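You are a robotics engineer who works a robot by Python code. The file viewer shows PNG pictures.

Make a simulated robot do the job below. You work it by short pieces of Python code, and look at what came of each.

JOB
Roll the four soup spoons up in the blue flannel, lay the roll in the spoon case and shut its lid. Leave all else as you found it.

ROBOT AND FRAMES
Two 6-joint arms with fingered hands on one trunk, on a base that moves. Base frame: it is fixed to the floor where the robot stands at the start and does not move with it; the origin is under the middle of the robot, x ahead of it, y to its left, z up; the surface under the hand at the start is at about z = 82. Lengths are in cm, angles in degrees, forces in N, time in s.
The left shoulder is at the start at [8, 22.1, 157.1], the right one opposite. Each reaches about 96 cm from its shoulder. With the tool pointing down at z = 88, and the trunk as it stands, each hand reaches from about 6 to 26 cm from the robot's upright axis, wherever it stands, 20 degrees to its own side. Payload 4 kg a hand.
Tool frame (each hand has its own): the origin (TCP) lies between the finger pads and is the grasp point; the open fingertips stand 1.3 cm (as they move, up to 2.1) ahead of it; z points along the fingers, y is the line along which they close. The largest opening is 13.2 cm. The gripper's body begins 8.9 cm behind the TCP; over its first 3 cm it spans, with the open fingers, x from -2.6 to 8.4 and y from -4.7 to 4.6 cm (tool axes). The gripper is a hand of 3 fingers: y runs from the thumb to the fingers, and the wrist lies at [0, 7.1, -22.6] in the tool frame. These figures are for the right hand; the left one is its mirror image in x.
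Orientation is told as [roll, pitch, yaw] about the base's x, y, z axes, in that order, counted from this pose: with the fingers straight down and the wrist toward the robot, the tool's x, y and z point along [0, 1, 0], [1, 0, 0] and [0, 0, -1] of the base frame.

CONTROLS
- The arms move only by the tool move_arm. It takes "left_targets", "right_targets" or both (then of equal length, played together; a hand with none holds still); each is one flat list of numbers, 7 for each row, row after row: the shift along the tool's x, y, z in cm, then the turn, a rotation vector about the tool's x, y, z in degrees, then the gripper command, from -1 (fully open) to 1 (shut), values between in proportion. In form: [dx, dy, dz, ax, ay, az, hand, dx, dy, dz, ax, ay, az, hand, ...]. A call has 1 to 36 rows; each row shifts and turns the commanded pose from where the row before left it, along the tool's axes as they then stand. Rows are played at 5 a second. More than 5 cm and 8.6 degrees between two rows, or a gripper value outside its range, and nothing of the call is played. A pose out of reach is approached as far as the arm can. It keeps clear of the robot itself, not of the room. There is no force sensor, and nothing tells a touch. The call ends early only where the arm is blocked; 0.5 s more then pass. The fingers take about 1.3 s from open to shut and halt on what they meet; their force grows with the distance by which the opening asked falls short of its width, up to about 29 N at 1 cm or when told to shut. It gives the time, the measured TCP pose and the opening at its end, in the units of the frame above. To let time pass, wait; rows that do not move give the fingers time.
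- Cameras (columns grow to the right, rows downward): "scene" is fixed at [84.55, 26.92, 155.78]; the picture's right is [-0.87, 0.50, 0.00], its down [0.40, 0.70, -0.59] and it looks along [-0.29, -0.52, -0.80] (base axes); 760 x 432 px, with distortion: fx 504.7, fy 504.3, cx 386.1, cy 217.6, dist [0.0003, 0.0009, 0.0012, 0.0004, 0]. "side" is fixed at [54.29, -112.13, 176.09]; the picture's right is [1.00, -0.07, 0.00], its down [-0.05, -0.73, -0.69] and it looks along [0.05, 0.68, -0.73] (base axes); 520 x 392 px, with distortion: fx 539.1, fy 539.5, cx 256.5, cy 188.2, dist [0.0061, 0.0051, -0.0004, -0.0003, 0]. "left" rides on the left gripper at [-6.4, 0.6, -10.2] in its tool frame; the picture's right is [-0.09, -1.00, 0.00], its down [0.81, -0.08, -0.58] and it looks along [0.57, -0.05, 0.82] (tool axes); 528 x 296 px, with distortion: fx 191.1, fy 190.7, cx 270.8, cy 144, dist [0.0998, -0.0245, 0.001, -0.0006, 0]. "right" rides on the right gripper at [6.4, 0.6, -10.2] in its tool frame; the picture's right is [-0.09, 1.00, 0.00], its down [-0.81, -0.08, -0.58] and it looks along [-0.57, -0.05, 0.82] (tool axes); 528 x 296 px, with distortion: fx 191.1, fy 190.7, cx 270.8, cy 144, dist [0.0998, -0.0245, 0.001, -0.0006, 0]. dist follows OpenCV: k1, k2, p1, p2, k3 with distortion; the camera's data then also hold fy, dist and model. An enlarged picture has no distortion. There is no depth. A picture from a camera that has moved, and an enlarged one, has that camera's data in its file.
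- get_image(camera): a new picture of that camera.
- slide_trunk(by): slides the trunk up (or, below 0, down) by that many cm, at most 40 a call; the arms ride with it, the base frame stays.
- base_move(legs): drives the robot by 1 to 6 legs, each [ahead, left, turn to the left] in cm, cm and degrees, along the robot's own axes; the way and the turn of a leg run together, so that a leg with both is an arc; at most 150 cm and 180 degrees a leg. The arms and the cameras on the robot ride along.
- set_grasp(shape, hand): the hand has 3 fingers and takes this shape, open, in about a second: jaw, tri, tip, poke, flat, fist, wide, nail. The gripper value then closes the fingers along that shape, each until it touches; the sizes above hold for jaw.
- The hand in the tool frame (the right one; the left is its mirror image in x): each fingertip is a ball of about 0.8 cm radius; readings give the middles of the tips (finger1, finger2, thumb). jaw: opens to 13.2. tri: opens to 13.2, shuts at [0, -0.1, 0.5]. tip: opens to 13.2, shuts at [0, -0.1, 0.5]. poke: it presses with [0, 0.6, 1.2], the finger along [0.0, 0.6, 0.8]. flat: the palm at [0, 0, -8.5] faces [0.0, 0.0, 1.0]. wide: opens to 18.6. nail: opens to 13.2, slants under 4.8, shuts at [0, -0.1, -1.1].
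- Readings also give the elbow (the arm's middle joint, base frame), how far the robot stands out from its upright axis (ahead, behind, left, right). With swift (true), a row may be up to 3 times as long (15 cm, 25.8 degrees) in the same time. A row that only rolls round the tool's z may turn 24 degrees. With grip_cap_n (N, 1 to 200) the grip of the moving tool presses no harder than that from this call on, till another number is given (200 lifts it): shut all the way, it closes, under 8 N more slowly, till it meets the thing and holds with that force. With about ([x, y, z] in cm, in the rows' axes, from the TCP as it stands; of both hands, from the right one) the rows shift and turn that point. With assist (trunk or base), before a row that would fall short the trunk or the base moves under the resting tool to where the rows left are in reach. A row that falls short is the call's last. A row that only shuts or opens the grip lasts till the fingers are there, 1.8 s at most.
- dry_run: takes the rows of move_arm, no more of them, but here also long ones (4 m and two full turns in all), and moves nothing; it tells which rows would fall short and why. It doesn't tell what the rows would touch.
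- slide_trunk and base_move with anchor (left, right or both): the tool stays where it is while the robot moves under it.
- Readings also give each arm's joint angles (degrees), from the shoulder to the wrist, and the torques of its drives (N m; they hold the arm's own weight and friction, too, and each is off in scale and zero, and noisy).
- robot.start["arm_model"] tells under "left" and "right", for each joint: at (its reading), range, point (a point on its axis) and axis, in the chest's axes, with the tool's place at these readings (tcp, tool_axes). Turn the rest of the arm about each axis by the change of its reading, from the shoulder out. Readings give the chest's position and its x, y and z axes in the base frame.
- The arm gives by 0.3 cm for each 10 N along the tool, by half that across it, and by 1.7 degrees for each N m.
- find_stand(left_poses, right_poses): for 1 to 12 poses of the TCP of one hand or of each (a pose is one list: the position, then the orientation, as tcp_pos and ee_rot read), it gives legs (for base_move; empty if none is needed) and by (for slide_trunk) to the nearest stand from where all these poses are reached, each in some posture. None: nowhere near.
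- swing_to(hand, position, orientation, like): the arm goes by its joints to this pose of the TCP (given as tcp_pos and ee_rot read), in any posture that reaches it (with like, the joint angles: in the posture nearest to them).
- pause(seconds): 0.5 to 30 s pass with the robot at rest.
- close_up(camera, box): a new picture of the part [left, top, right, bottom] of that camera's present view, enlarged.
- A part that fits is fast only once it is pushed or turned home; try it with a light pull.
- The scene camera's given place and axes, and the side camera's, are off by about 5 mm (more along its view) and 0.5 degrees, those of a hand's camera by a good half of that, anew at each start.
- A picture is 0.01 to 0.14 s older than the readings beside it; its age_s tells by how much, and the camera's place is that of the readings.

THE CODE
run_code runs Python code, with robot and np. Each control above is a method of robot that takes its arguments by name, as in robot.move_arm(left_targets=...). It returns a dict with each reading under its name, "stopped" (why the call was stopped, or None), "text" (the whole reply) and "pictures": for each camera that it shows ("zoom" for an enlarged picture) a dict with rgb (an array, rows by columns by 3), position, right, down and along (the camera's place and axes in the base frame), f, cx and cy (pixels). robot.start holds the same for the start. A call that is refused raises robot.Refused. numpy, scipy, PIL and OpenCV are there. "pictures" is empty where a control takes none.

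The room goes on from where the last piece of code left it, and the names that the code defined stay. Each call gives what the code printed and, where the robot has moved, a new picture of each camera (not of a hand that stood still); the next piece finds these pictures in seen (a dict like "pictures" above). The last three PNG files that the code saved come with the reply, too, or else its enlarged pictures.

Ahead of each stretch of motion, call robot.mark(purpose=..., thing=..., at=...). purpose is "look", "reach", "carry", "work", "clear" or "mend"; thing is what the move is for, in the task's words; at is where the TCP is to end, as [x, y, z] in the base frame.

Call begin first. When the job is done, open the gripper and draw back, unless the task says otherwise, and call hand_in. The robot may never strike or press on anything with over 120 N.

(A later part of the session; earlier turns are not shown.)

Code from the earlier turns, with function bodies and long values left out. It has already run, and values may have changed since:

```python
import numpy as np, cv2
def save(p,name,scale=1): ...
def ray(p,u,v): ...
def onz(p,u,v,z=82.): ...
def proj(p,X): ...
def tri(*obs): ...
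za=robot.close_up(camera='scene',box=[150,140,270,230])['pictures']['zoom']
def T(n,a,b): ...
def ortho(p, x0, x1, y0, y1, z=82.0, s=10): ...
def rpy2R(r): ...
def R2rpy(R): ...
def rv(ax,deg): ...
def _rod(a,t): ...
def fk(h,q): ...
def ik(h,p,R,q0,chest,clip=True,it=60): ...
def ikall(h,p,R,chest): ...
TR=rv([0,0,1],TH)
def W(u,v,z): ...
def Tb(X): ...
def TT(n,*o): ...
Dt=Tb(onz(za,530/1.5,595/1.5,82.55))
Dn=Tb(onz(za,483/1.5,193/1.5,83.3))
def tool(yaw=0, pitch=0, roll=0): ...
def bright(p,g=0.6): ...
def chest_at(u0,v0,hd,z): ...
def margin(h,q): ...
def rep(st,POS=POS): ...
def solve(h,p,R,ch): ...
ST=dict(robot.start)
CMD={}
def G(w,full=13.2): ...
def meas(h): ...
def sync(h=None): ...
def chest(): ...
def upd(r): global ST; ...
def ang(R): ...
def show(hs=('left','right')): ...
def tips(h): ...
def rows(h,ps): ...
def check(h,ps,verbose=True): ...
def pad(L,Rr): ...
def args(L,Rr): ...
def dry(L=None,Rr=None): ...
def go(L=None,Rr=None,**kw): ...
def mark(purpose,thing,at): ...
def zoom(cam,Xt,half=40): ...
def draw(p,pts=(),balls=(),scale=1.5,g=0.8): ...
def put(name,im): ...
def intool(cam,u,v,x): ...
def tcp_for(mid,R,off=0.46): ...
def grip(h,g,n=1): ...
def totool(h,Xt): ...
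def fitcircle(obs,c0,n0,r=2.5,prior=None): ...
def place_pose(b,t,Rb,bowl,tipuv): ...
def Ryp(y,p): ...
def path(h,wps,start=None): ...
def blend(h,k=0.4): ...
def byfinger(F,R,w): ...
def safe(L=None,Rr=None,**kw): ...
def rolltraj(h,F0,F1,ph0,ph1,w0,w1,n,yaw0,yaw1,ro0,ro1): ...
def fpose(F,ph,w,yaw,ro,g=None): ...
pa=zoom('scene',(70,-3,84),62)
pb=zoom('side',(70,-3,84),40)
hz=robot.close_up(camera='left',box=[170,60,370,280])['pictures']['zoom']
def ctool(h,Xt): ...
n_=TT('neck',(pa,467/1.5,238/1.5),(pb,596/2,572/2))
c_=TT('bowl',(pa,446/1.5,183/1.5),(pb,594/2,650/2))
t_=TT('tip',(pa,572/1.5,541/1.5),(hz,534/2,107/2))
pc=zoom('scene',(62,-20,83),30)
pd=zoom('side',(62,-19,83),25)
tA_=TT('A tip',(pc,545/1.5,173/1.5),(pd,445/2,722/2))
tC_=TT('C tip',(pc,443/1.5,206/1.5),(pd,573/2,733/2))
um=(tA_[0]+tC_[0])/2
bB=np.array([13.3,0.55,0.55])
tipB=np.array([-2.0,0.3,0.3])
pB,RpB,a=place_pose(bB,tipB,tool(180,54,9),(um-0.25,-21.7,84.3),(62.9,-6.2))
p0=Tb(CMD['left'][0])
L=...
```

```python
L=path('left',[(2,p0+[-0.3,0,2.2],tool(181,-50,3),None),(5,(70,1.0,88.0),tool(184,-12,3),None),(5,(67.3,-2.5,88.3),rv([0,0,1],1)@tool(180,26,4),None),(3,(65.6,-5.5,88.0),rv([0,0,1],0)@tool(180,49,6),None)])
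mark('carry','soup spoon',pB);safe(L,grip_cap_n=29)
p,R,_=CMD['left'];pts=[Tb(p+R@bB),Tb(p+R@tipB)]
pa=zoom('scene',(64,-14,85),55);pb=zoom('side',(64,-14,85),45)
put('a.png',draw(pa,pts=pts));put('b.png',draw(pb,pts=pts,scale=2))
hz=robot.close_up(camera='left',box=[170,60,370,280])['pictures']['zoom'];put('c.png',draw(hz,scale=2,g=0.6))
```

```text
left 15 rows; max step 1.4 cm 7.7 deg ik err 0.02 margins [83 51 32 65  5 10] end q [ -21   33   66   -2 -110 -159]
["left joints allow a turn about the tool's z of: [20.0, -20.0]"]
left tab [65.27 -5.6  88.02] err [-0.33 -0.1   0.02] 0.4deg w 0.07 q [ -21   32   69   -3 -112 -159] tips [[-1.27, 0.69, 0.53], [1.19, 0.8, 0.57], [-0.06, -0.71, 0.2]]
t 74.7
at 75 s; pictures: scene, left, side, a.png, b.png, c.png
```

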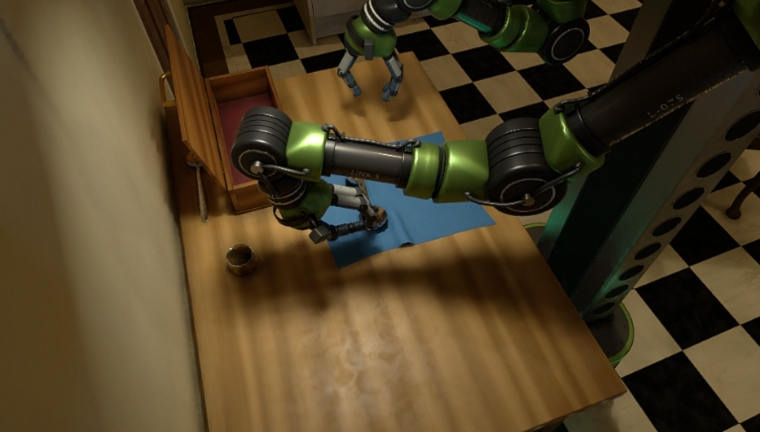

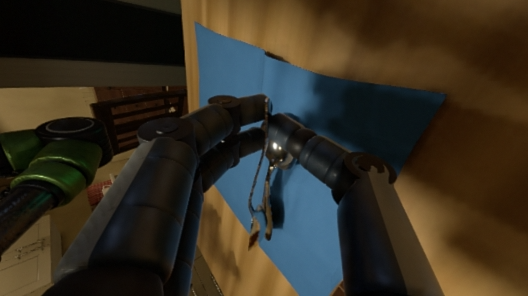

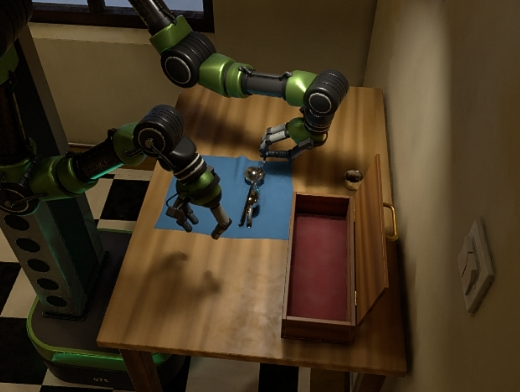

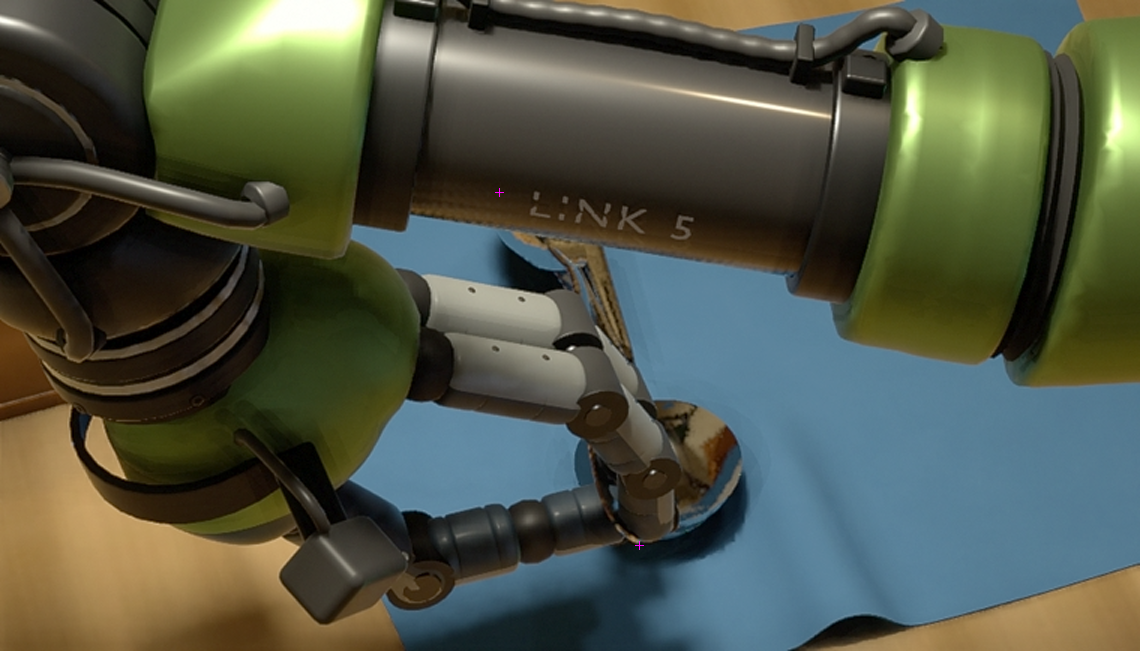

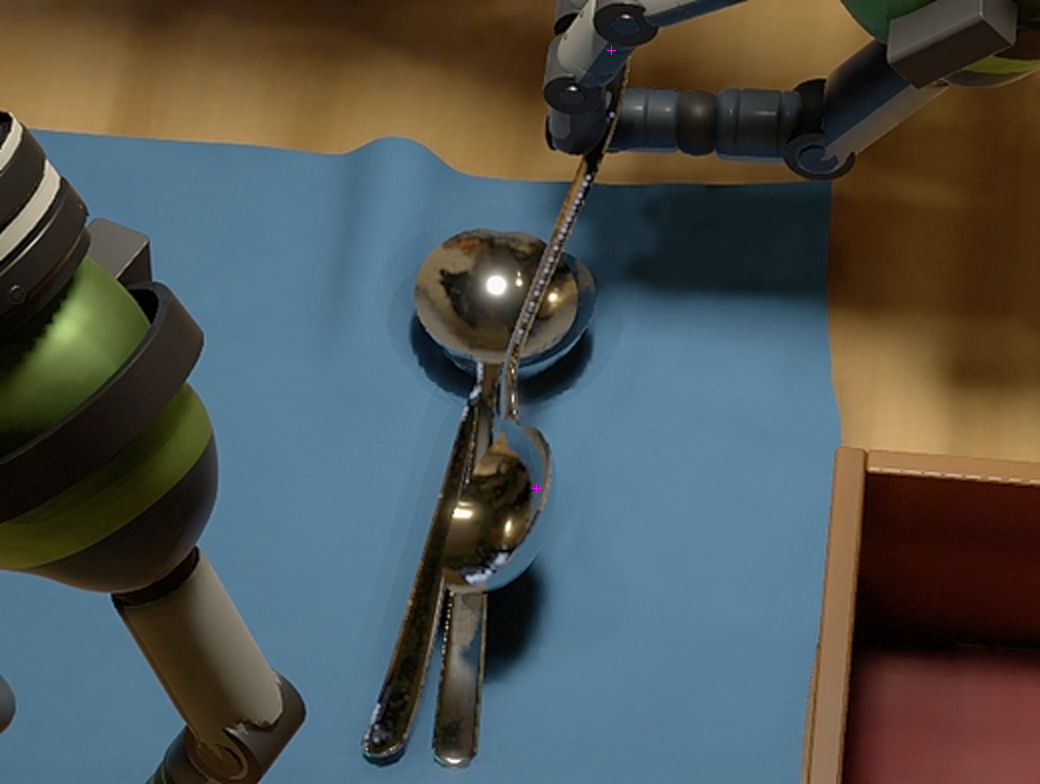

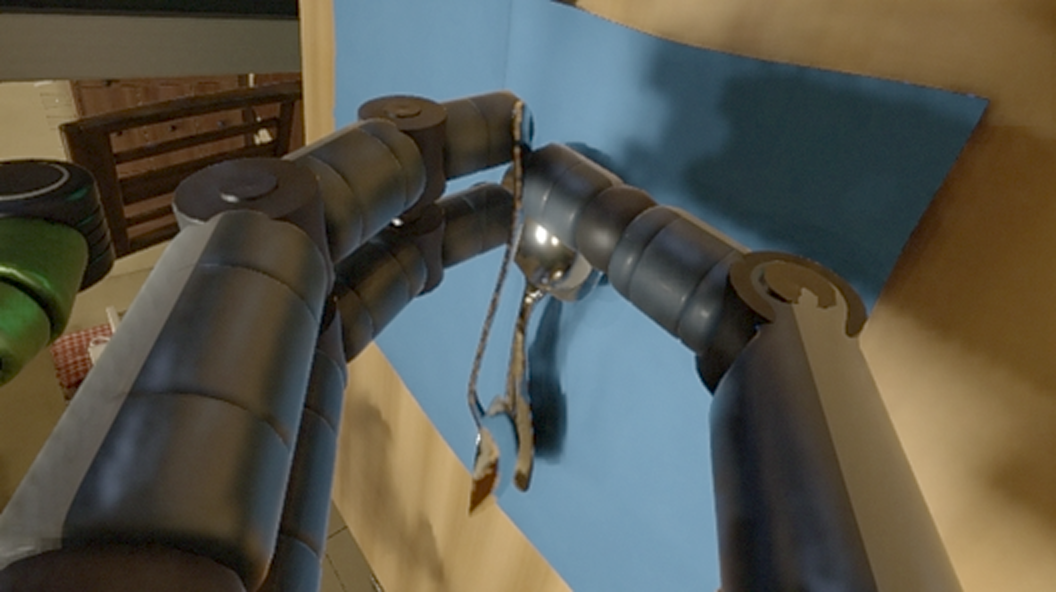

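```python
n_=TT('neck',(pb,508/2,420/2),(pa,575/1.5,262/1.5));TT('neck',(pb,508/2,420/2),(hz,493/2,427/2))
nk=ctool('left',n_);print(nk)
d=nk-np.array([0,0.1,0.4]);bB=nk+2.5*d/np.linalg.norm(d);tipB=np.array([-2.0,0.3,0.1]);print(bB)
for ro in (2,4,6):
    pB,RpB,a=place_pose(bB,tipB,tool(180,53,ro),(um-0.25,-21.7,84.25),(62.7,-6.2));print(ro,pB,a,[pB+Tb(RpB@np.array(t)) for t in ST['left_fingertips']])
```

```text
neck base [ 59.55 -27.18  86.  ] table [ 63.53 -15.77  86.  ] [0.23, 0.23]
neck base [ 59.82 -27.5   86.18] table [ 63.85 -16.02  86.18] [0.08, 0.08]
[10.42  0.67  2.16]
[12.88  0.8   2.57]
2 [63.16 -8.66 85.61] 6.387790119322517 [array([62.19, -7.5 , 85.88]), array([62.36, -9.95, 85.86]), array([63.42, -8.54, 84.92])]
4 [63.16 -8.71 86.05] 6.425653099378053 [array([62.18, -7.56, 86.37]), array([ 62.36, -10.02,  86.27]), array([63.41, -8.57, 85.37])]
6 [63.15 -8.78 86.5 ] 6.4744579952100025 [array([62.18, -7.64, 86.86]), array([ 62.36, -10.09,  86.67]), array([63.41, -8.62, 85.82])]
at 75 s; pictures: none, as the robot has not moved
```

```python
pB,RpB,a=place_pose(bB,tipB,tool(180,53,4),(um-0.2,-21.7,84.25),(63.0,-6.2))
L=path('left',[(3,pB+[0,0.1,0.8],RpB,None),(2,pB,RpB,None)])
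safe(L)
pb=zoom('side',(63,-15,85),45);put('a.png',draw(pb,scale=2))
mark('clear','soup spoon',pB+[4,1,3])
yv=Tb(RpB[:,1])
L=path('left',[(2,pB+0.75*yv,None,G(1.8)),(2,pB+0.75*yv+[1.6,0,0.1],None,None),(2,pB+[4,1,2.6],Ryp(-180+a,47),None)])
safe(L)
pa=zoom('scene',(63,-15,85),55);pb=zoom('side',(63,-15,85),45)
put('b.png',draw(pb,scale=2));put('c.png',draw(pa))
```

```text
left 5 rows; max step 1.7 cm 2.5 deg ik err 0.00 margins [ 85  91  61 161   4  16] end q [ -22   33   63    3 -109 -151]
["left joints allow a turn about the tool's z of: [30.0, -20.0]"]
left tab [63.28 -8.89 86.  ] err [-0.14 -0.16 -0.05] 0.5deg w 0.05 q [ -22   32   65    3 -110 -150] tips [[-1.27, 0.69, 0.53], [1.19, 0.8, 0.57], [0.05, -0.58, 0.22]]
t 76.3
left 6 rows; max step 1.9 cm 3.6 deg ik err 0.01 margins [ 84  89  59 161   4  18] end q [ -20   34   66    3 -107 -154]
["left joints allow a turn about the tool's z of: [20.0, -30.0]"]
left tab [67.22 -7.78 88.43] err [-0.2  -0.05 -0.22] 0.3deg w 1.75 q [ -20   34   68    3 -108 -154] tips [[-1.22, 1.76, 0.54], [1.18, 1.63, 0.48], [-0.04, -1.86, 0.4]]
t 78.0
at 78 s; pictures: scene, left, side, a.png, b.png, c.png
```

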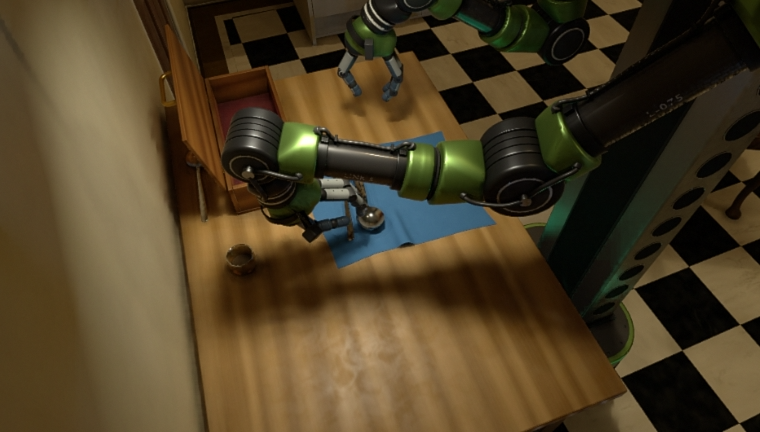

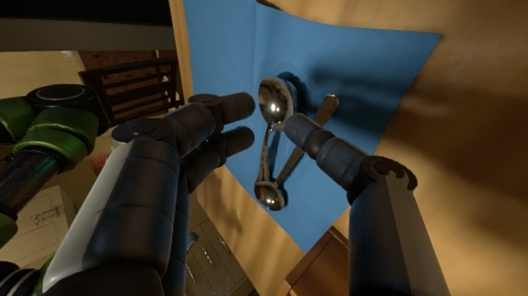

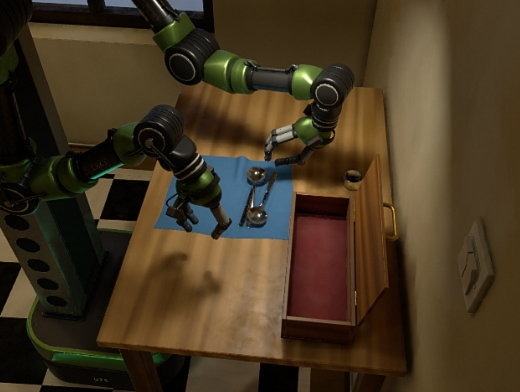

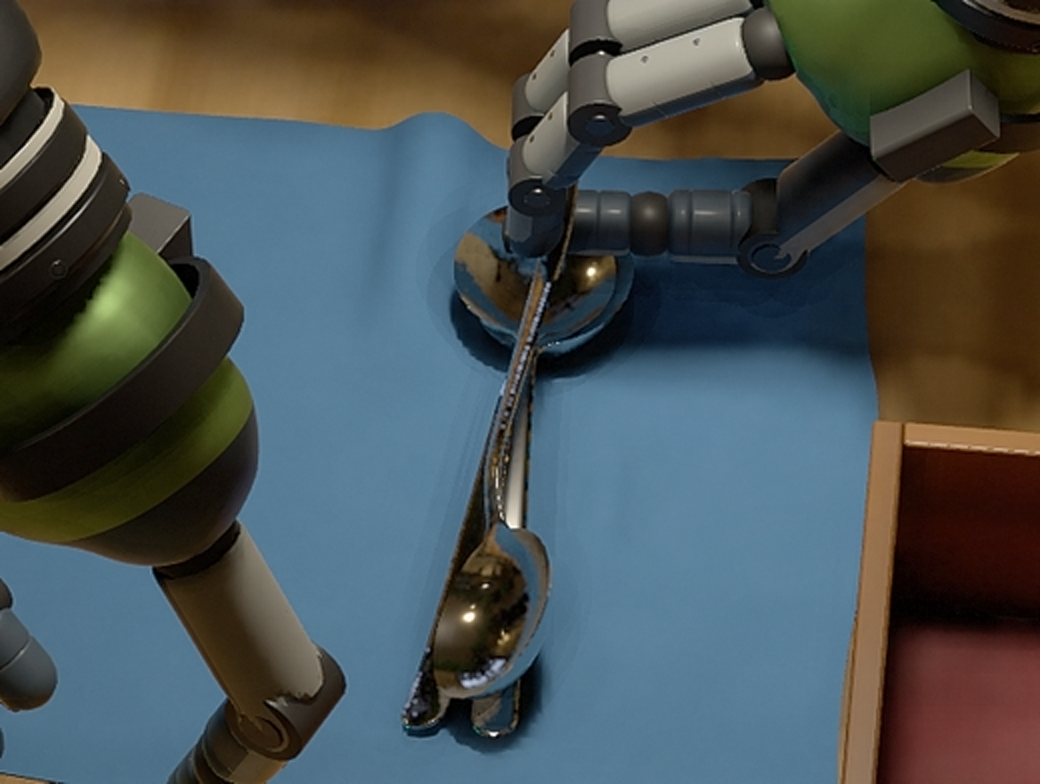

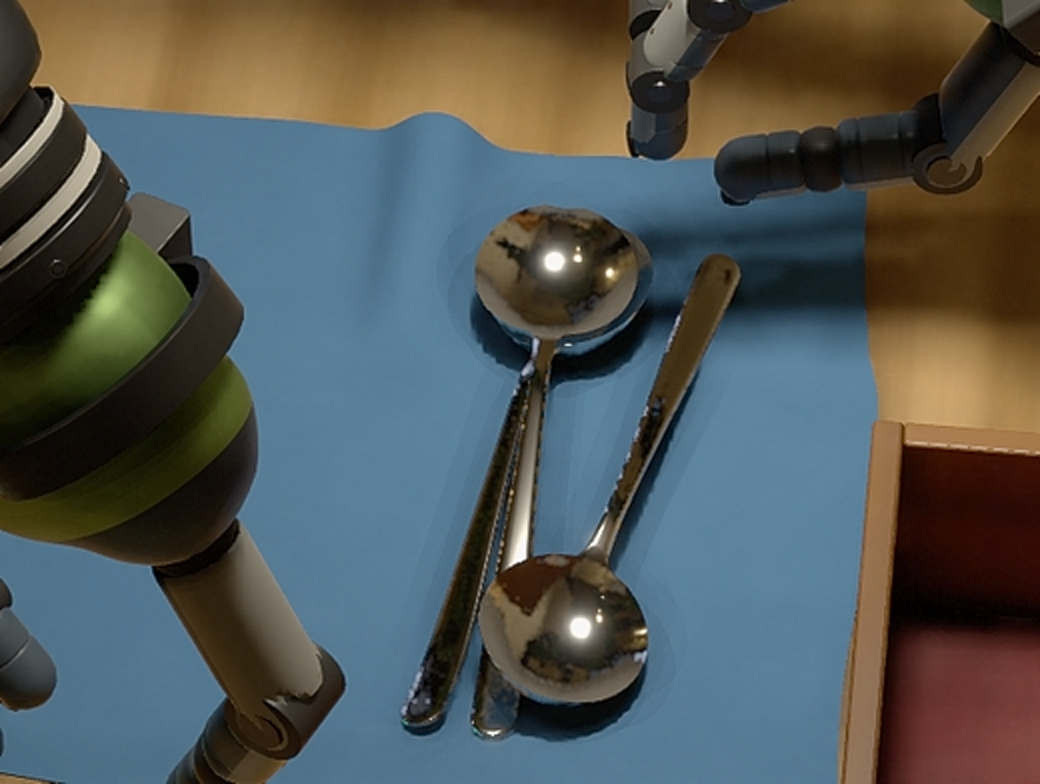

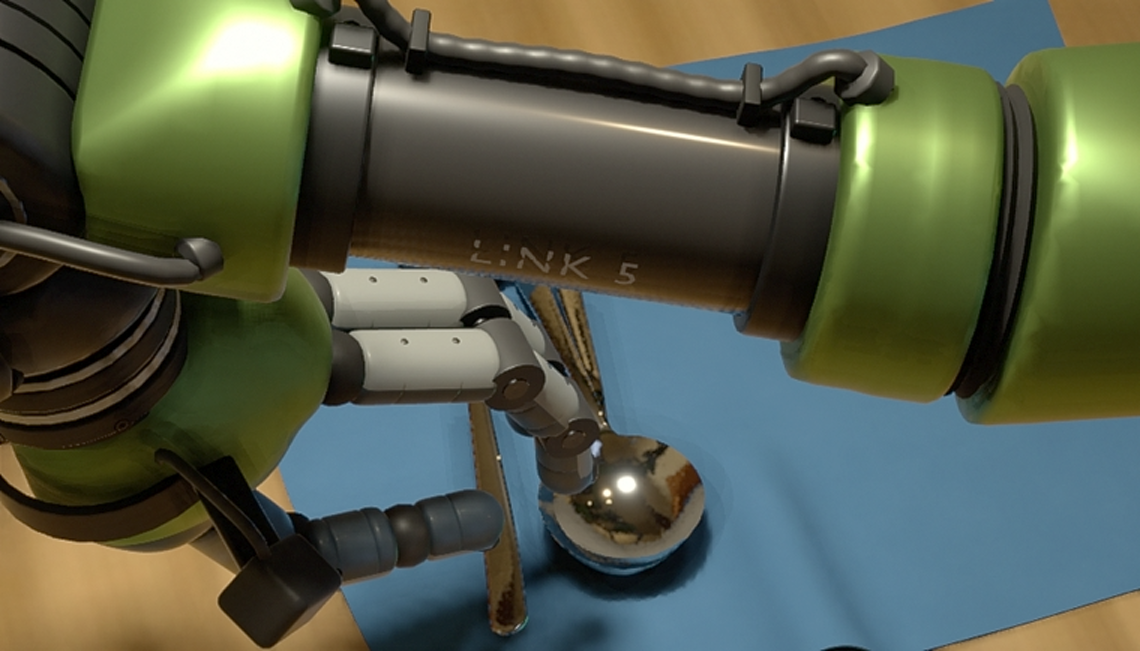

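```python
def handballs(h,w=0.3):
    o=max(w,0)/2;k=0.55*o
    B=[]
    for x in(-1.2,1.2):
        pts=[(x,0.8+o,0.5,0.85),(x,2.9+o*0.8,-1.25,1.0),(x,4.5+k,-4.5,1.2),(x,2.7,-8.7,1.2)]
        for a,b in zip(pts[:-1],pts[1:]): B+=[tuple(np.array(a)+(np.array(b)-np.array(a))*t) for t in(0,0.5)]
        B.append(pts[-1])
    pts=[(0,-0.85-o,0.4,0.85),(0,-2.1-o*.8,-1.55,0.9),(0,-4.1-k,-4.5,1.2),(0,-2.9,-8.7,1.3)]
    for a,b in zip(pts[:-1],pts[1:]): B+=[tuple(np.array(a)+(np.array(b)-np.array(a))*t) for t in(0,0.5)]
    B.append(pts[-1])
    B+=[(0,2,-11.5,3.2),(0,-2.3,-11.8,3.5),(0,0,-14,4.0),(4,0,-11.5,1.6),(-7.3,0.6,-10.5,1.8),(-5,0.6,-11.8,1.4),(-7,3,-12,1.2),(0,2.4,-16.9,3.7),(0,4.7,-19.7,3.7),(0,7.1,-22.6,6.2)]
    B=np.array(B,float)
    if h=='right':B[:,0]*=-1
    return B
def dbox(P,lo,hi): 
    d=np.maximum(np.array(lo)-P,P-np.array(hi));return np.linalg.norm(np.maximum(d,0),axis=1)+np.minimum(d.max(1),0)
def clear(P,r,lid=103.6):
    a=np.radians(lid);e=np.array([-np.cos(a),0,np.sin(a)]);n=np.array([np.sin(a),0,np.cos(a)]);Q=P-np.array([85.85,0,89.35])
    Lq=np.stack([Q@e,Q[:,1],Q@n],1)
    rr=np.hypot(P[:,0]-86.4,P[:,1]+8.2)-2.4;dz=P[:,2]-85
    return dict(wall=(97-P[:,0]-r).min(),case=(dbox(P,[72.5,-50.4,82],[85.8,-18.8,89.3])-r).min(),lid=(dbox(Lq,[0,-50.4,-0.1],[13.3,-18.8,0.9])-r).min(),
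      ring=(np.hypot(np.maximum(rr,0),np.maximum(dz,0))+np.minimum(np.maximum(rr,dz),0)-r).min())
def hclear(h,pt,R,w=0.3):
    B=handballs(h,w);P=np.array(pt)+B[:,:3]@(TR.T@R).T;return clear(P,B[:,3]),P,B
import itertools
ch=chest();res=[]
q0=np.array([-20,45,45,10,-45,-150.])
for yaw,pit,ro,w in itertools.product(range(180,275,10),range(-40,21,10),range(-55,-5,5),(0.0,3.0)):
    R=rv([0,0,1],0)@tool(yaw,pit,ro);B=handballs('left',w);P=B[:,:3]@(TR.T@R).T
    ti=[0,7,14];i=ti[int(np.argmin(P[ti,2]))]
    low=np.delete(P[:,2]-B[:,3],[i,i+1]).min()-(P[i,2]-0.85)
    if low<0.1: continue
    m=[]
    for X in [(91.5,-20.6,83.05),(91.4,-13,83.05),(91.3,-8,83.05),(91.2,-4,83.05)]:
        m.append(min(clear(P-P[i]+np.array(X),B[:,3]).values()))
    if min(m)<0.5: continue
    res.append((min(m),yaw,pit,ro,w,i,low,np.array([91.5,-20.6,83.05])-P[i],R))
res.sort(key=lambda t:-t[0]);print(len(res))
for t in res[:60]:
    q,e=ik('left',W(*t[7]),t[8],q0,ch,clip=False);q2,e2=ik('left',W(*(t[7]+[0,16.6,0])),t[8],q,ch,clip=False)
    if max(e,e2)<0.1 and min(margin('left',q).min(),margin('left',q2).min())>2: print('%.2f'%t[0],t[1:6],'%.2f'%t[6],np.round(q),np.round(q2))
```

```text
2
at 78 s; pictures: none, as the robot has not moved
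```

```python
res=[]
for yaw,pit,ro,w in itertools.product(range(170,285,10),range(-45,21,5),range(-65,-5,5),(0.0,2.0,5.0)):
    R=tool(yaw,pit,ro);B=handballs('left',w);P=B[:,:3]@(TR.T@R).T
    ti=[0,7,14];i=ti[int(np.argmin(P[ti,2]))]
    low=np.delete(P[:,2]-B[:,3],[i,i+1]).min()-(P[i,2]-0.85)
    if low<0.1: continue
    c0=clear(P-P[i]+np.array((91.5,-20.5,83.05)),B[:,3])
    if min(c0.values())<0.4: continue
    rg=min(clear(P-P[i]+np.array((91.5,v,83.05)),B[:,3])['ring'] for v in np.arange(-20,-3,2.))
    tp=np.array([91.5,-20.5,83.05])-P[i]
    res.append([min(c0.values()),rg,yaw,pit,ro,w,i,low,tp,R,c0])
print(len(res))
res.sort(key=lambda t:-min(t[0],t[1]+0.8))
n=0
for t in res[:400]:
    q,e=ik('left',W(*t[8]),t[9],q0,ch,clip=False,it=30)
    if e<0.1 and margin('left',q).min()>1:
        print('%.2f ring %.2f'%(t[0],t[1]),t[2:7],'low %.2f'%t[7],np.round(q),{k:round(float(v),1) for k,v in t[10].items()});n+=1
        if n>30:break
```

```text
43
0.41 ring -0.19 [220, -10, -40, 0.0, 0] low 0.26 [-21.  52.  25. -11. -39. -95.] {'wall': 0.7, 'case': 0.8, 'lid': 0.4, 'ring': 1.0}
at 78 s; pictures: none, as the robot has not moved
```

```python
from scipy.optimize import minimize
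def ev(x,X,ch,i=None,w=0.0,verbose=False,q0=np.array([-20,50,30,-10,-40,-110.])):
    R=tool(*x);B=handballs('left',w);P=B[:,:3]@(TR.T@R).T
    ti=[0,7,14]
    if i is None:i=ti[int(np.argmin(P[ti,2]))]
    low=np.delete(P[:,2]-B[:,3],[i,i+1]).min()-(P[i,2]-0.85)
    c=clear(P-P[i]+np.array(X),B[:,3]);tp=np.array(X)-P[i]
    q,e=ik('left',W(*tp),R,q0,ch,clip=False,it=25);mg=margin('left',q);mg[2]-=8
    if verbose:print(np.round(x),X,'digit',i,'low %.2f'%low,{k:round(float(v),1) for k,v in c.items()},np.round(q),'e %.1f'%e)
    return min(min(c.values()),low*6,mg.min()/4)-3*e
for z in (135,129):
    ch=chest_at(15.9,-8.9,-0.2,z)
    for X in [(91.5,-20.5,83.05),(91.5,-16,83.05),(91.4,-12,83.05),(91.3,-8,83.05),(91.2,-4,83.05)]:
        best=None
        for x0 in [(220,-10,-40),(200,-5,-30),(235,-15,-45)]:
            s=minimize(lambda x:-ev(x,X,ch,0),x0,method='Nelder-Mead',options=dict(xatol=.5,fatol=.02,initial_simplex=np.array(x0)+np.vstack([np.zeros(3),np.eye(3)*6]),maxfev=150))
            if best is None or s.fun<best.fun:best=s
        ev(best.x,X,ch,0,verbose=True)
```

```text
[223.  -8. -44.] (91.5, -20.5, 83.05) digit 0 low 0.10 {'wall': 0.7, 'case': 1.1, 'lid': 0.5, 'ring': 0.5} [-20.  54.  19.  -4. -37. -98.] e 0.0
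[229. -17. -32.] (91.5, -16, 83.05) digit 0 low 0.31 {'wall': 1.8, 'case': 2.1, 'lid': 1.8, 'ring': 1.8} [-21.  42.  44. -22. -53. -85.] e 0.0
[242. -29.  -9.] (91.4, -12, 83.05) digit 0 low 0.82 {'wall': 2.9, 'case': 3.2, 'lid': 3.0, 'ring': 2.9} [-27.  41.  45. -51. -67. -64.] e 0.0
[293. -34.   9.] (91.3, -8, 83.05) digit 0 low 0.66 {'wall': 3.0, 'case': 4.2, 'lid': 1.6, 'ring': 1.5} [-27.  55.  18. -47. -86. -21.] e 0.0
[219. -18. -55.] (91.2, -4, 83.05) digit 0 low 0.31 {'wall': 1.8, 'case': 14.1, 'lid': 14.0, 'ring': 1.8} [  -3.   31.   56.   18.  -41. -119.] e 0.0
[223.  -8. -43.] (91.5, -20.5, 83.05) digit 0 low 0.10 {'wall': 0.6, 'case': 1.2, 'lid': 0.6, 'ring': 0.6} [ -20.   48.   42.   -3.  -54. -101.] e 0.0
[230. -17. -33.] (91.5, -16, 83.05) digit 0 low 0.31 {'wall': 1.8, 'case': 2.1, 'lid': 1.8, 'ring': 1.8} [-21.  41.  56. -20. -64. -89.] e 0.0
[243. -29.  -8.] (91.4, -12, 83.05) digit 0 low 0.85 {'wall': 2.9, 'case': 3.2, 'lid': 2.9, 'ring': 2.9} [-27.  40.  57. -49. -75. -72.] e 0.0
[296. -28.   1.] (91.3, -8, 83.05) digit 0 low 0.28 {'wall': 2.8, 'case': 5.6, 'lid': 1.7, 'ring': 1.6} [ -24.   50.   42.  -36. -100.  -35.] e 0.0
[220. -18. -56.] (91.2, -4, 83.05) digit 0 low 0.30 {'wall': 1.8, 'case': 14.1, 'lid': 14.1, 'ring': 1.8} [  -3.   30.   67.   16.  -51. -115.] e 0.0
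at 78 s; pictures: none, as the robot has not moved
```

```python
def pathclear(h,ps,w=None):
    out={}
    for p,R,g in ps:
        c,P,B=hclear(h,Tb(p),R,(1-g)*6.6 if w is None else w);c['table']=(P[:,2]-B[:,3]).min()-82
        for k,v in c.items():out[k]=min(out.get(k,99),v)
    print(h,{k:round(float(v),1) for k,v in out.items()})
def byball(X,R,t=(-1.2,0.75,0.5)): return np.array(X,float)-Tb(R@np.array(t))
RD=tool(223,-10,-42)
for x in [(223,-10,-42),(224,-17,-40),(222,-19,-45)]:
    print(x,[round(float(min(hclear('left',byball((91.4,v,82.9),tool(*x)),tool(*x),0)[0].values())),1) for v in range(-21,-2,2)])
p0=Tb(CMD['left'][0])
L=path('left',[(5,(78,-7,90.5),tool(198,18,-14),G(0.5)),(5,(88.5,-11.5,88),tool(218,-11,-36),G(0.05)),(3,byball((91.3,-17.5,85.0),RD),RD,None)])
pathclear('left',L);dry(L)
```

```text
(223, -10, -42) [0.4, 0.6, 0.6, 0.8, 1.0, 0.6, -0.1, -0.1, 1.0, 1.0]
(224, -17, -40) [-0.5, 0.4, 0.3, 0.6, 1.7, 0.4, -0.2, -0.3, 0.7, 1.7]
(222, -19, -45) [-0.2, -0.7, -0.7, -0.1, 1.4, 0.1, -0.3, -0.3, 0.8, 1.9]
left {'wall': 1.1, 'case': 1.9, 'lid': 1.2, 'ring': 1.5, 'table': 2.2}
left 13 rows; max step 2.9 cm 8.1 deg ik err 0.00 margins [ 88  79  39 156  10  20] end q [-18  45  41  -6 -49 -99]
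every row is in reach
left fingertips at the last pose, as now bent (base frame): [[85.5, -34.5, 85.2], [86.9, -35.9, 86.6], [89.1, -33.6, 84.7]]
at 78 s; pictures: scene, side
```

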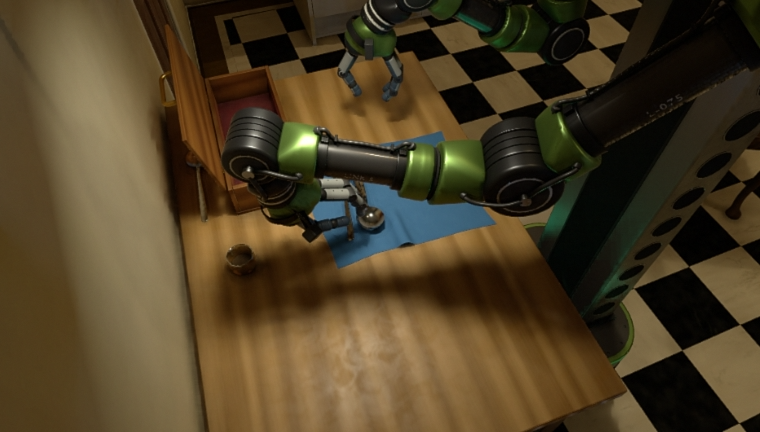

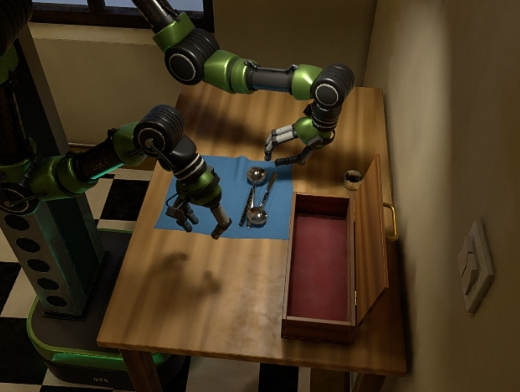

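```python
mark('reach','soup spoon',byball((91.5,-20.5,83),RD));safe(L);print(tips('left'))
pa=zoom('scene',(91,-22,84),50);put('a.png',draw(pa,balls=tips('left'),g=0.55))
hl=robot.get_image(camera='left')['pictures']['left'];put('b.png',draw(hl,scale=2,g=0.5,pts=[Dt,Dn],balls=tips('left')))
```

```text
left 13 rows; max step 2.9 cm 8.1 deg ik err 0.00 margins [ 88  79  39 156  10  20] end q [-18  45  41  -6 -49 -99]
["left joints allow a turn about the tool's z of: [40.0, -30.0]"]
left tab [ 92.3  -17.58  85.7 ] err [-0.26 -0.3  -0.09] 0.3deg w 0.0 q [-19  43  44  -6 -50 -99] tips [[-1.26, 0.13, 0.35], [1.23, 0.08, 0.33], [-0.02, 0.05, 0.0]]
t 81.4
[[ 91.42 -17.3   84.77]
 [ 93.13 -18.42  86.19]
 [ 92.25 -17.6   85.71]]
at 81 s; pictures: scene, left, side, a.png, b.png
```

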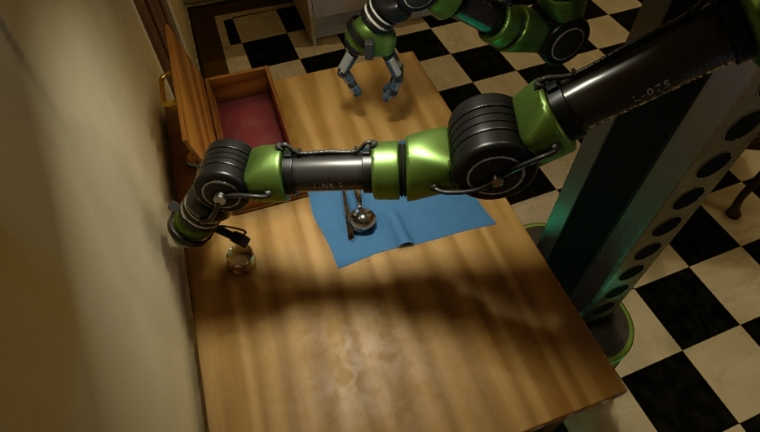

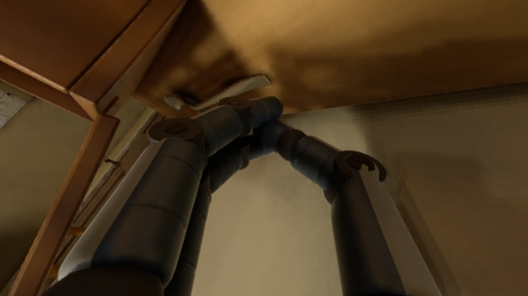

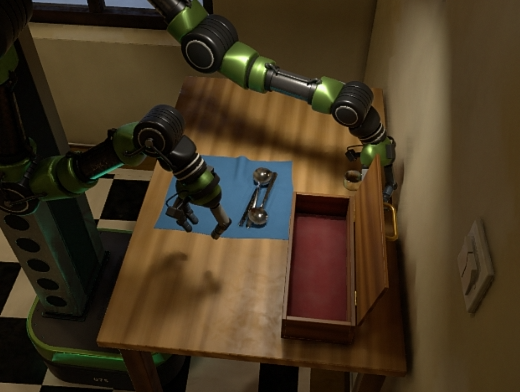

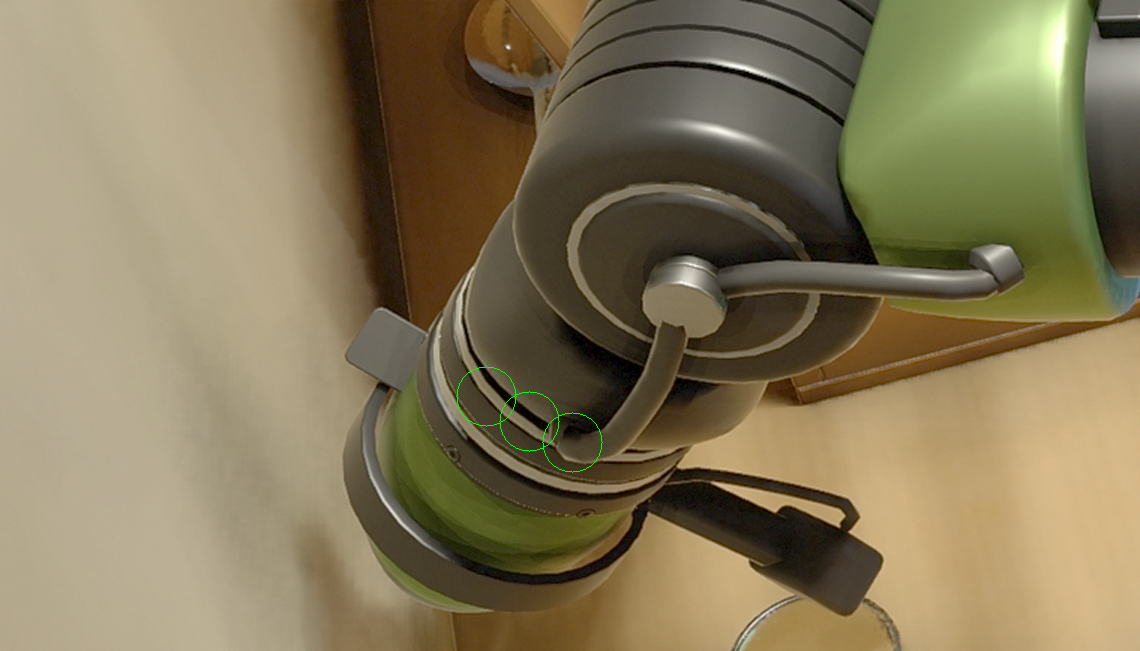

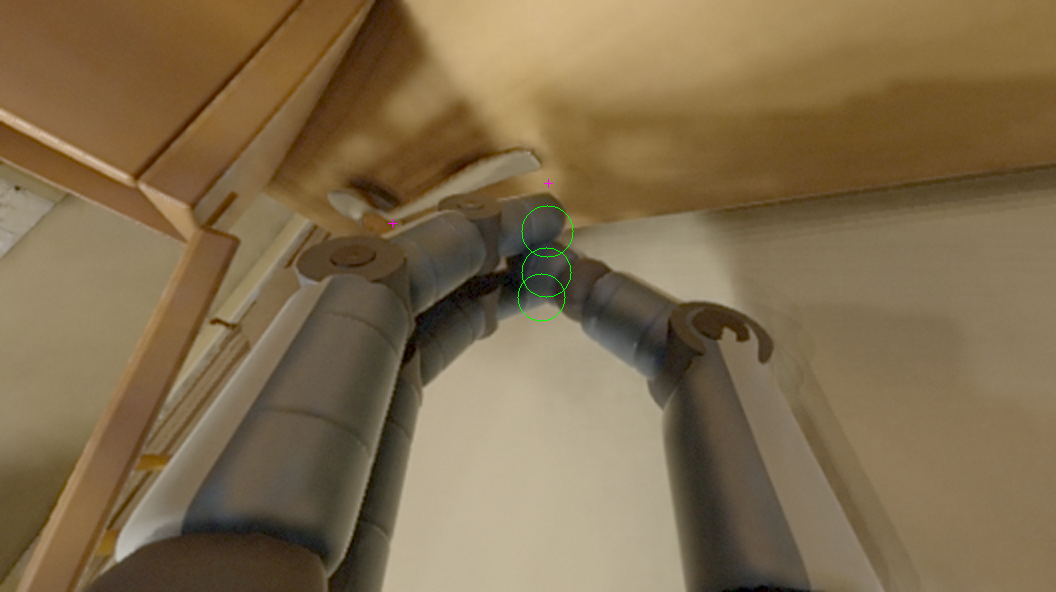

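```python
Dt2=TT('D tip',(za,530/1.5,596/1.5),(hl,(538+7)/2,(160+12)/2))
print(tips('left')[0],Tb(CMD['left'][0]+CMD['left'][1]@np.array(ST['left_fingertips'][0])))
for z in (82.2,82.3): print(Tb(onz(za,530/1.5,596/1.5,z)),Tb(onz(za,524/1.5,530/1.5,z)),Tb(onz(za,518/1.5,480/1.5,z)))
tb=(-1.25,0.15,0.35)
for x in [(223,-10,-42),(222,-8,-42),(215,-5,-35),(225,-12,-30),(230,-15,-25),(215,-10,-55),(205,-5,-28)]:
    R=tool(*x);print(x,[round(float(min(hclear('left',byball((91.55,v,82.8),R,tb),R,-1.3)[0].values())),1) for v in np.arange(-20.8,-2,2)])
```

```text
D tip base [ 86.48 -35.89  81.82] table [ 91.61 -19.37  81.82] [0.06, 0.06]
[ 91.42 -17.3   84.77] [ 91.68 -17.01  84.85]
[ 91.57 -19.    82.2 ] [ 91.45 -21.14  82.2 ] [ 91.4  -22.81  82.2 ]
[ 91.55 -18.92  82.3 ] [ 91.44 -21.05  82.3 ] [ 91.38 -22.72  82.3 ]
(223, -10, -42) [0.0, 0.4, 0.6, 0.8, 1.2, 0.6, -0.2, -0.4, 0.7, 1.2]
(222, -8, -42) [0.2, 0.5, 0.7, 0.9, 1.0, 0.7, -0.3, -0.3, 0.7, 1.0]
(215, -5, -35) [0.1, 0.3, 0.3, 0.3, 0.3, 0.3, -0.4, -0.5, 0.3, 0.3]
(225, -12, -30) [-1.2, 0.2, 0.8, 1.5, 1.5, 1.0, 0.0, -0.4, 0.3, 1.5]
(230, -15, -25) [-2.3, -0.4, 0.5, 1.8, 1.9, 1.4, 0.3, -0.3, 0.2, 1.4]
(215, -10, -55) [-2.1, -2.1, -1.8, 0.1, 0.8, -0.1, -0.7, -0.4, 1.0, 1.0]
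(205, -5, -28) [-0.9, 0.3, 0.3, 0.3, 0.3, 0.2, -0.7, -0.7, 0.3, 0.3]
at 81 s; pictures: none, as the robot has not moved
```

```python
R1=tool(222,-8,-42);R2=tool(226,-13,-33);R3=tool(232,-16,-24)
def bb(X,R): return byball(X,R,tb)
L=path('left',[(3,bb((91.5,-20.55,84.0),R1),R1,None),(2,bb((91.5,-20.7,82.62),R1),R1,None),(1,None,None,None),(5,bb((91.6,-15.7,82.62),R2),R2,None)])
pathclear('left',L,-1.3)
mark('work','soup spoon',bb((92.2,-4.6,82.6),R3));safe(L);print(tips('left'))
pa=zoom('scene',(91,-22,84),50);put('a.png',draw(pa,balls=tips('left'),g=0.55))
hl=robot.get_image(camera='left')['pictures']['left'];put('b.png',draw(hl,scale=2,g=0.5,pts=[Dt2]))
```

```text
left {'wall': 1.0, 'case': 0.6, 'lid': -0.4, 'ring': 0.6, 'table': -0.2}
left 11 rows; max step 1.6 cm 2.1 deg ik err 0.12 margins [ 85  54 -16 128  68  73] end q [-21  70 -14 -36 -25 -70]
["left joints allow a turn about the tool's z of: [50.0, -30.0]"]
left tab [ 92.42 -16.54  84.01] err [-0.08 -0.51  0.5 ] 0.4deg w 0.0 q [-21  44  42 -18 -52 -91] tips [[-1.15, 0.22, 0.32], [1.23, 0.08, 0.33], [-0.04, 0.18, -0.08]]
t 84.1
[[ 91.54 -16.3   83.21]
 [ 93.3  -17.38  84.4 ]
 [ 92.25 -16.6   84.1 ]]
at 84 s; pictures: scene, left, side, a.png, b.png
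```

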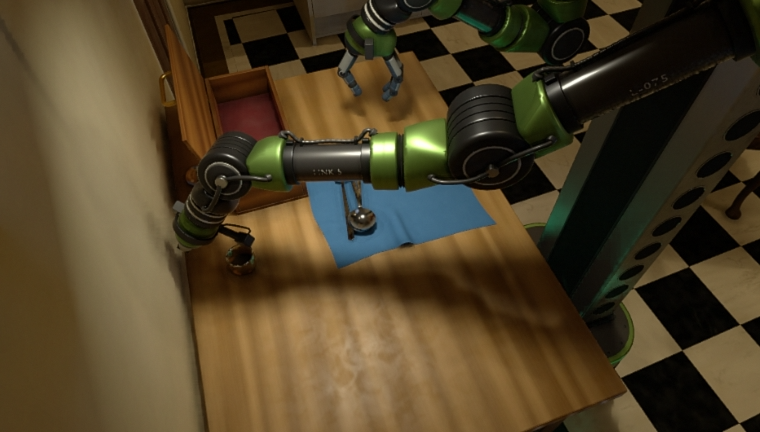

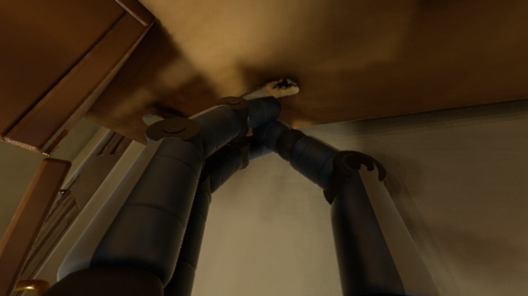

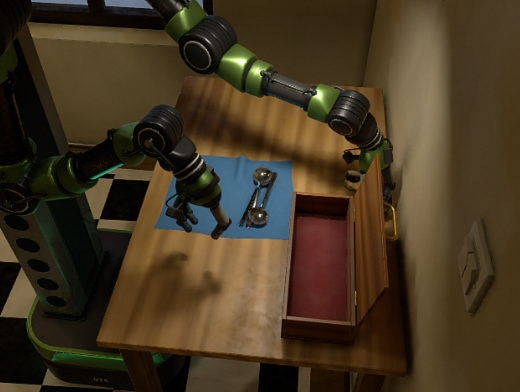

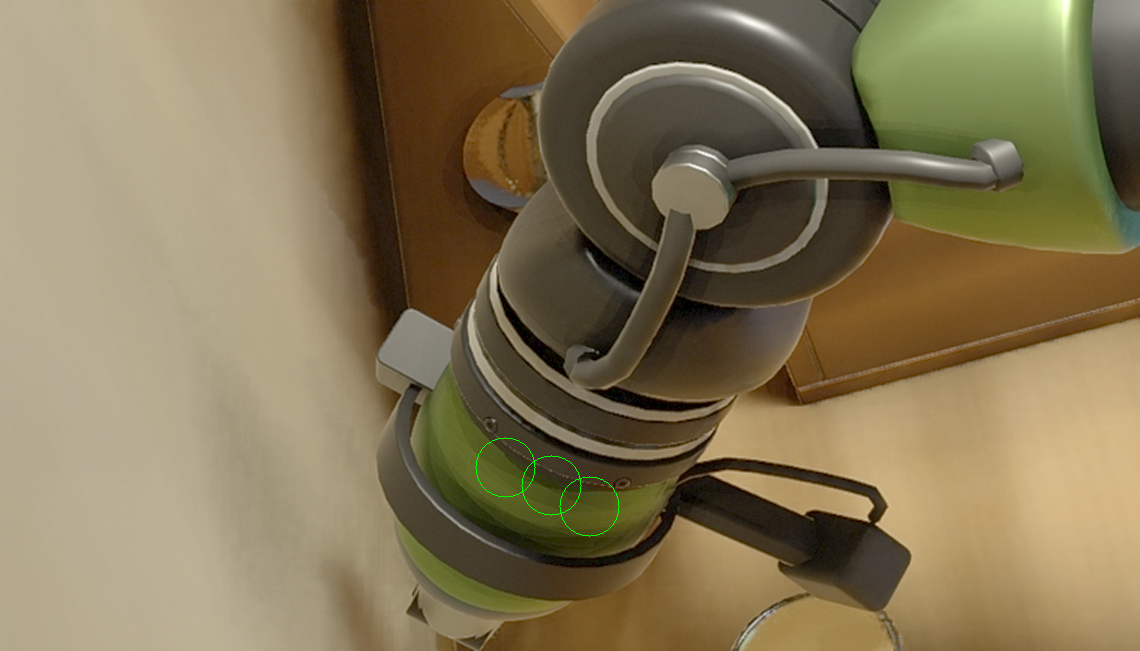

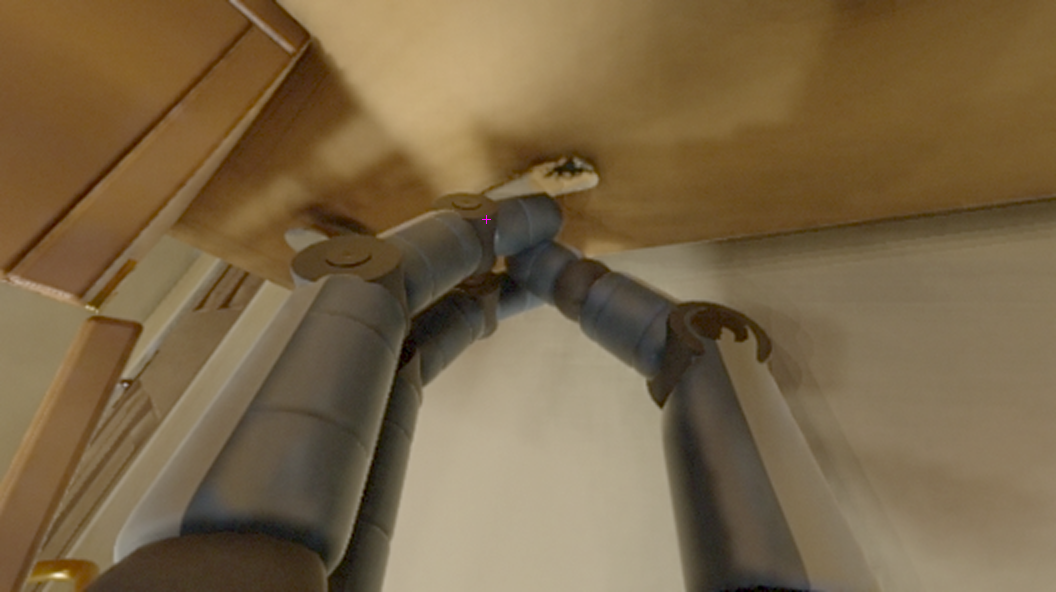

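```python
L=path('left',[(4,bb((92.2,-10.8,82.75),R3),R3,None),(3,bb((92.45,-7.5,82.75),R3),R3,None),(3,bb((92.2,-4.2,82.75),R3),R3,None),(1,None,None,None),(3,bb((91.6,-4.6,86.3),R3),tool(222,-16,-19),None)])
pathclear('left',L,-1.3)
safe(L);print(tips('left'))
pa=zoom('scene',(90,-12,84),70);put('a.png',draw(pa,balls=tips('left'),g=0.6))
hl=robot.get_image(camera='left')['pictures']['left'];put('b.png',draw(hl,scale=2,g=0.5,balls=tips('left')))
pb=zoom('side',(91,-10,84),35);put('c.png',draw(pb,scale=2,g=0.6))
```

```text
left {'wall': 1.2, 'case': 2.6, 'lid': 2.2, 'ring': 0.3, 'table': -0.1}
left 14 rows; max step 1.7 cm 4.1 deg ik err 0.01 margins [ 86  79  37 136  54  67] end q [ -16   36   61  -26  -61 -105]
["left joints allow a turn about the tool's z of: [50.0, -80.0]"]
left tab [92.52 -5.18 86.97] err [-0.02 -0.24 -0.17] 0.1deg w 0.0 q [ -16   35   63  -26  -61 -105] tips [[-1.2, 0.14, 0.17], [1.23, 0.08, 0.33], [-0.04, 0.18, -0.08]]
t 87.4
[[91.7  -4.56 86.32]
 [93.35 -6.13 87.18]
 [92.35 -5.25 87.03]]
at 87 s; pictures: scene, left, side, a.png, b.png, c.png
```

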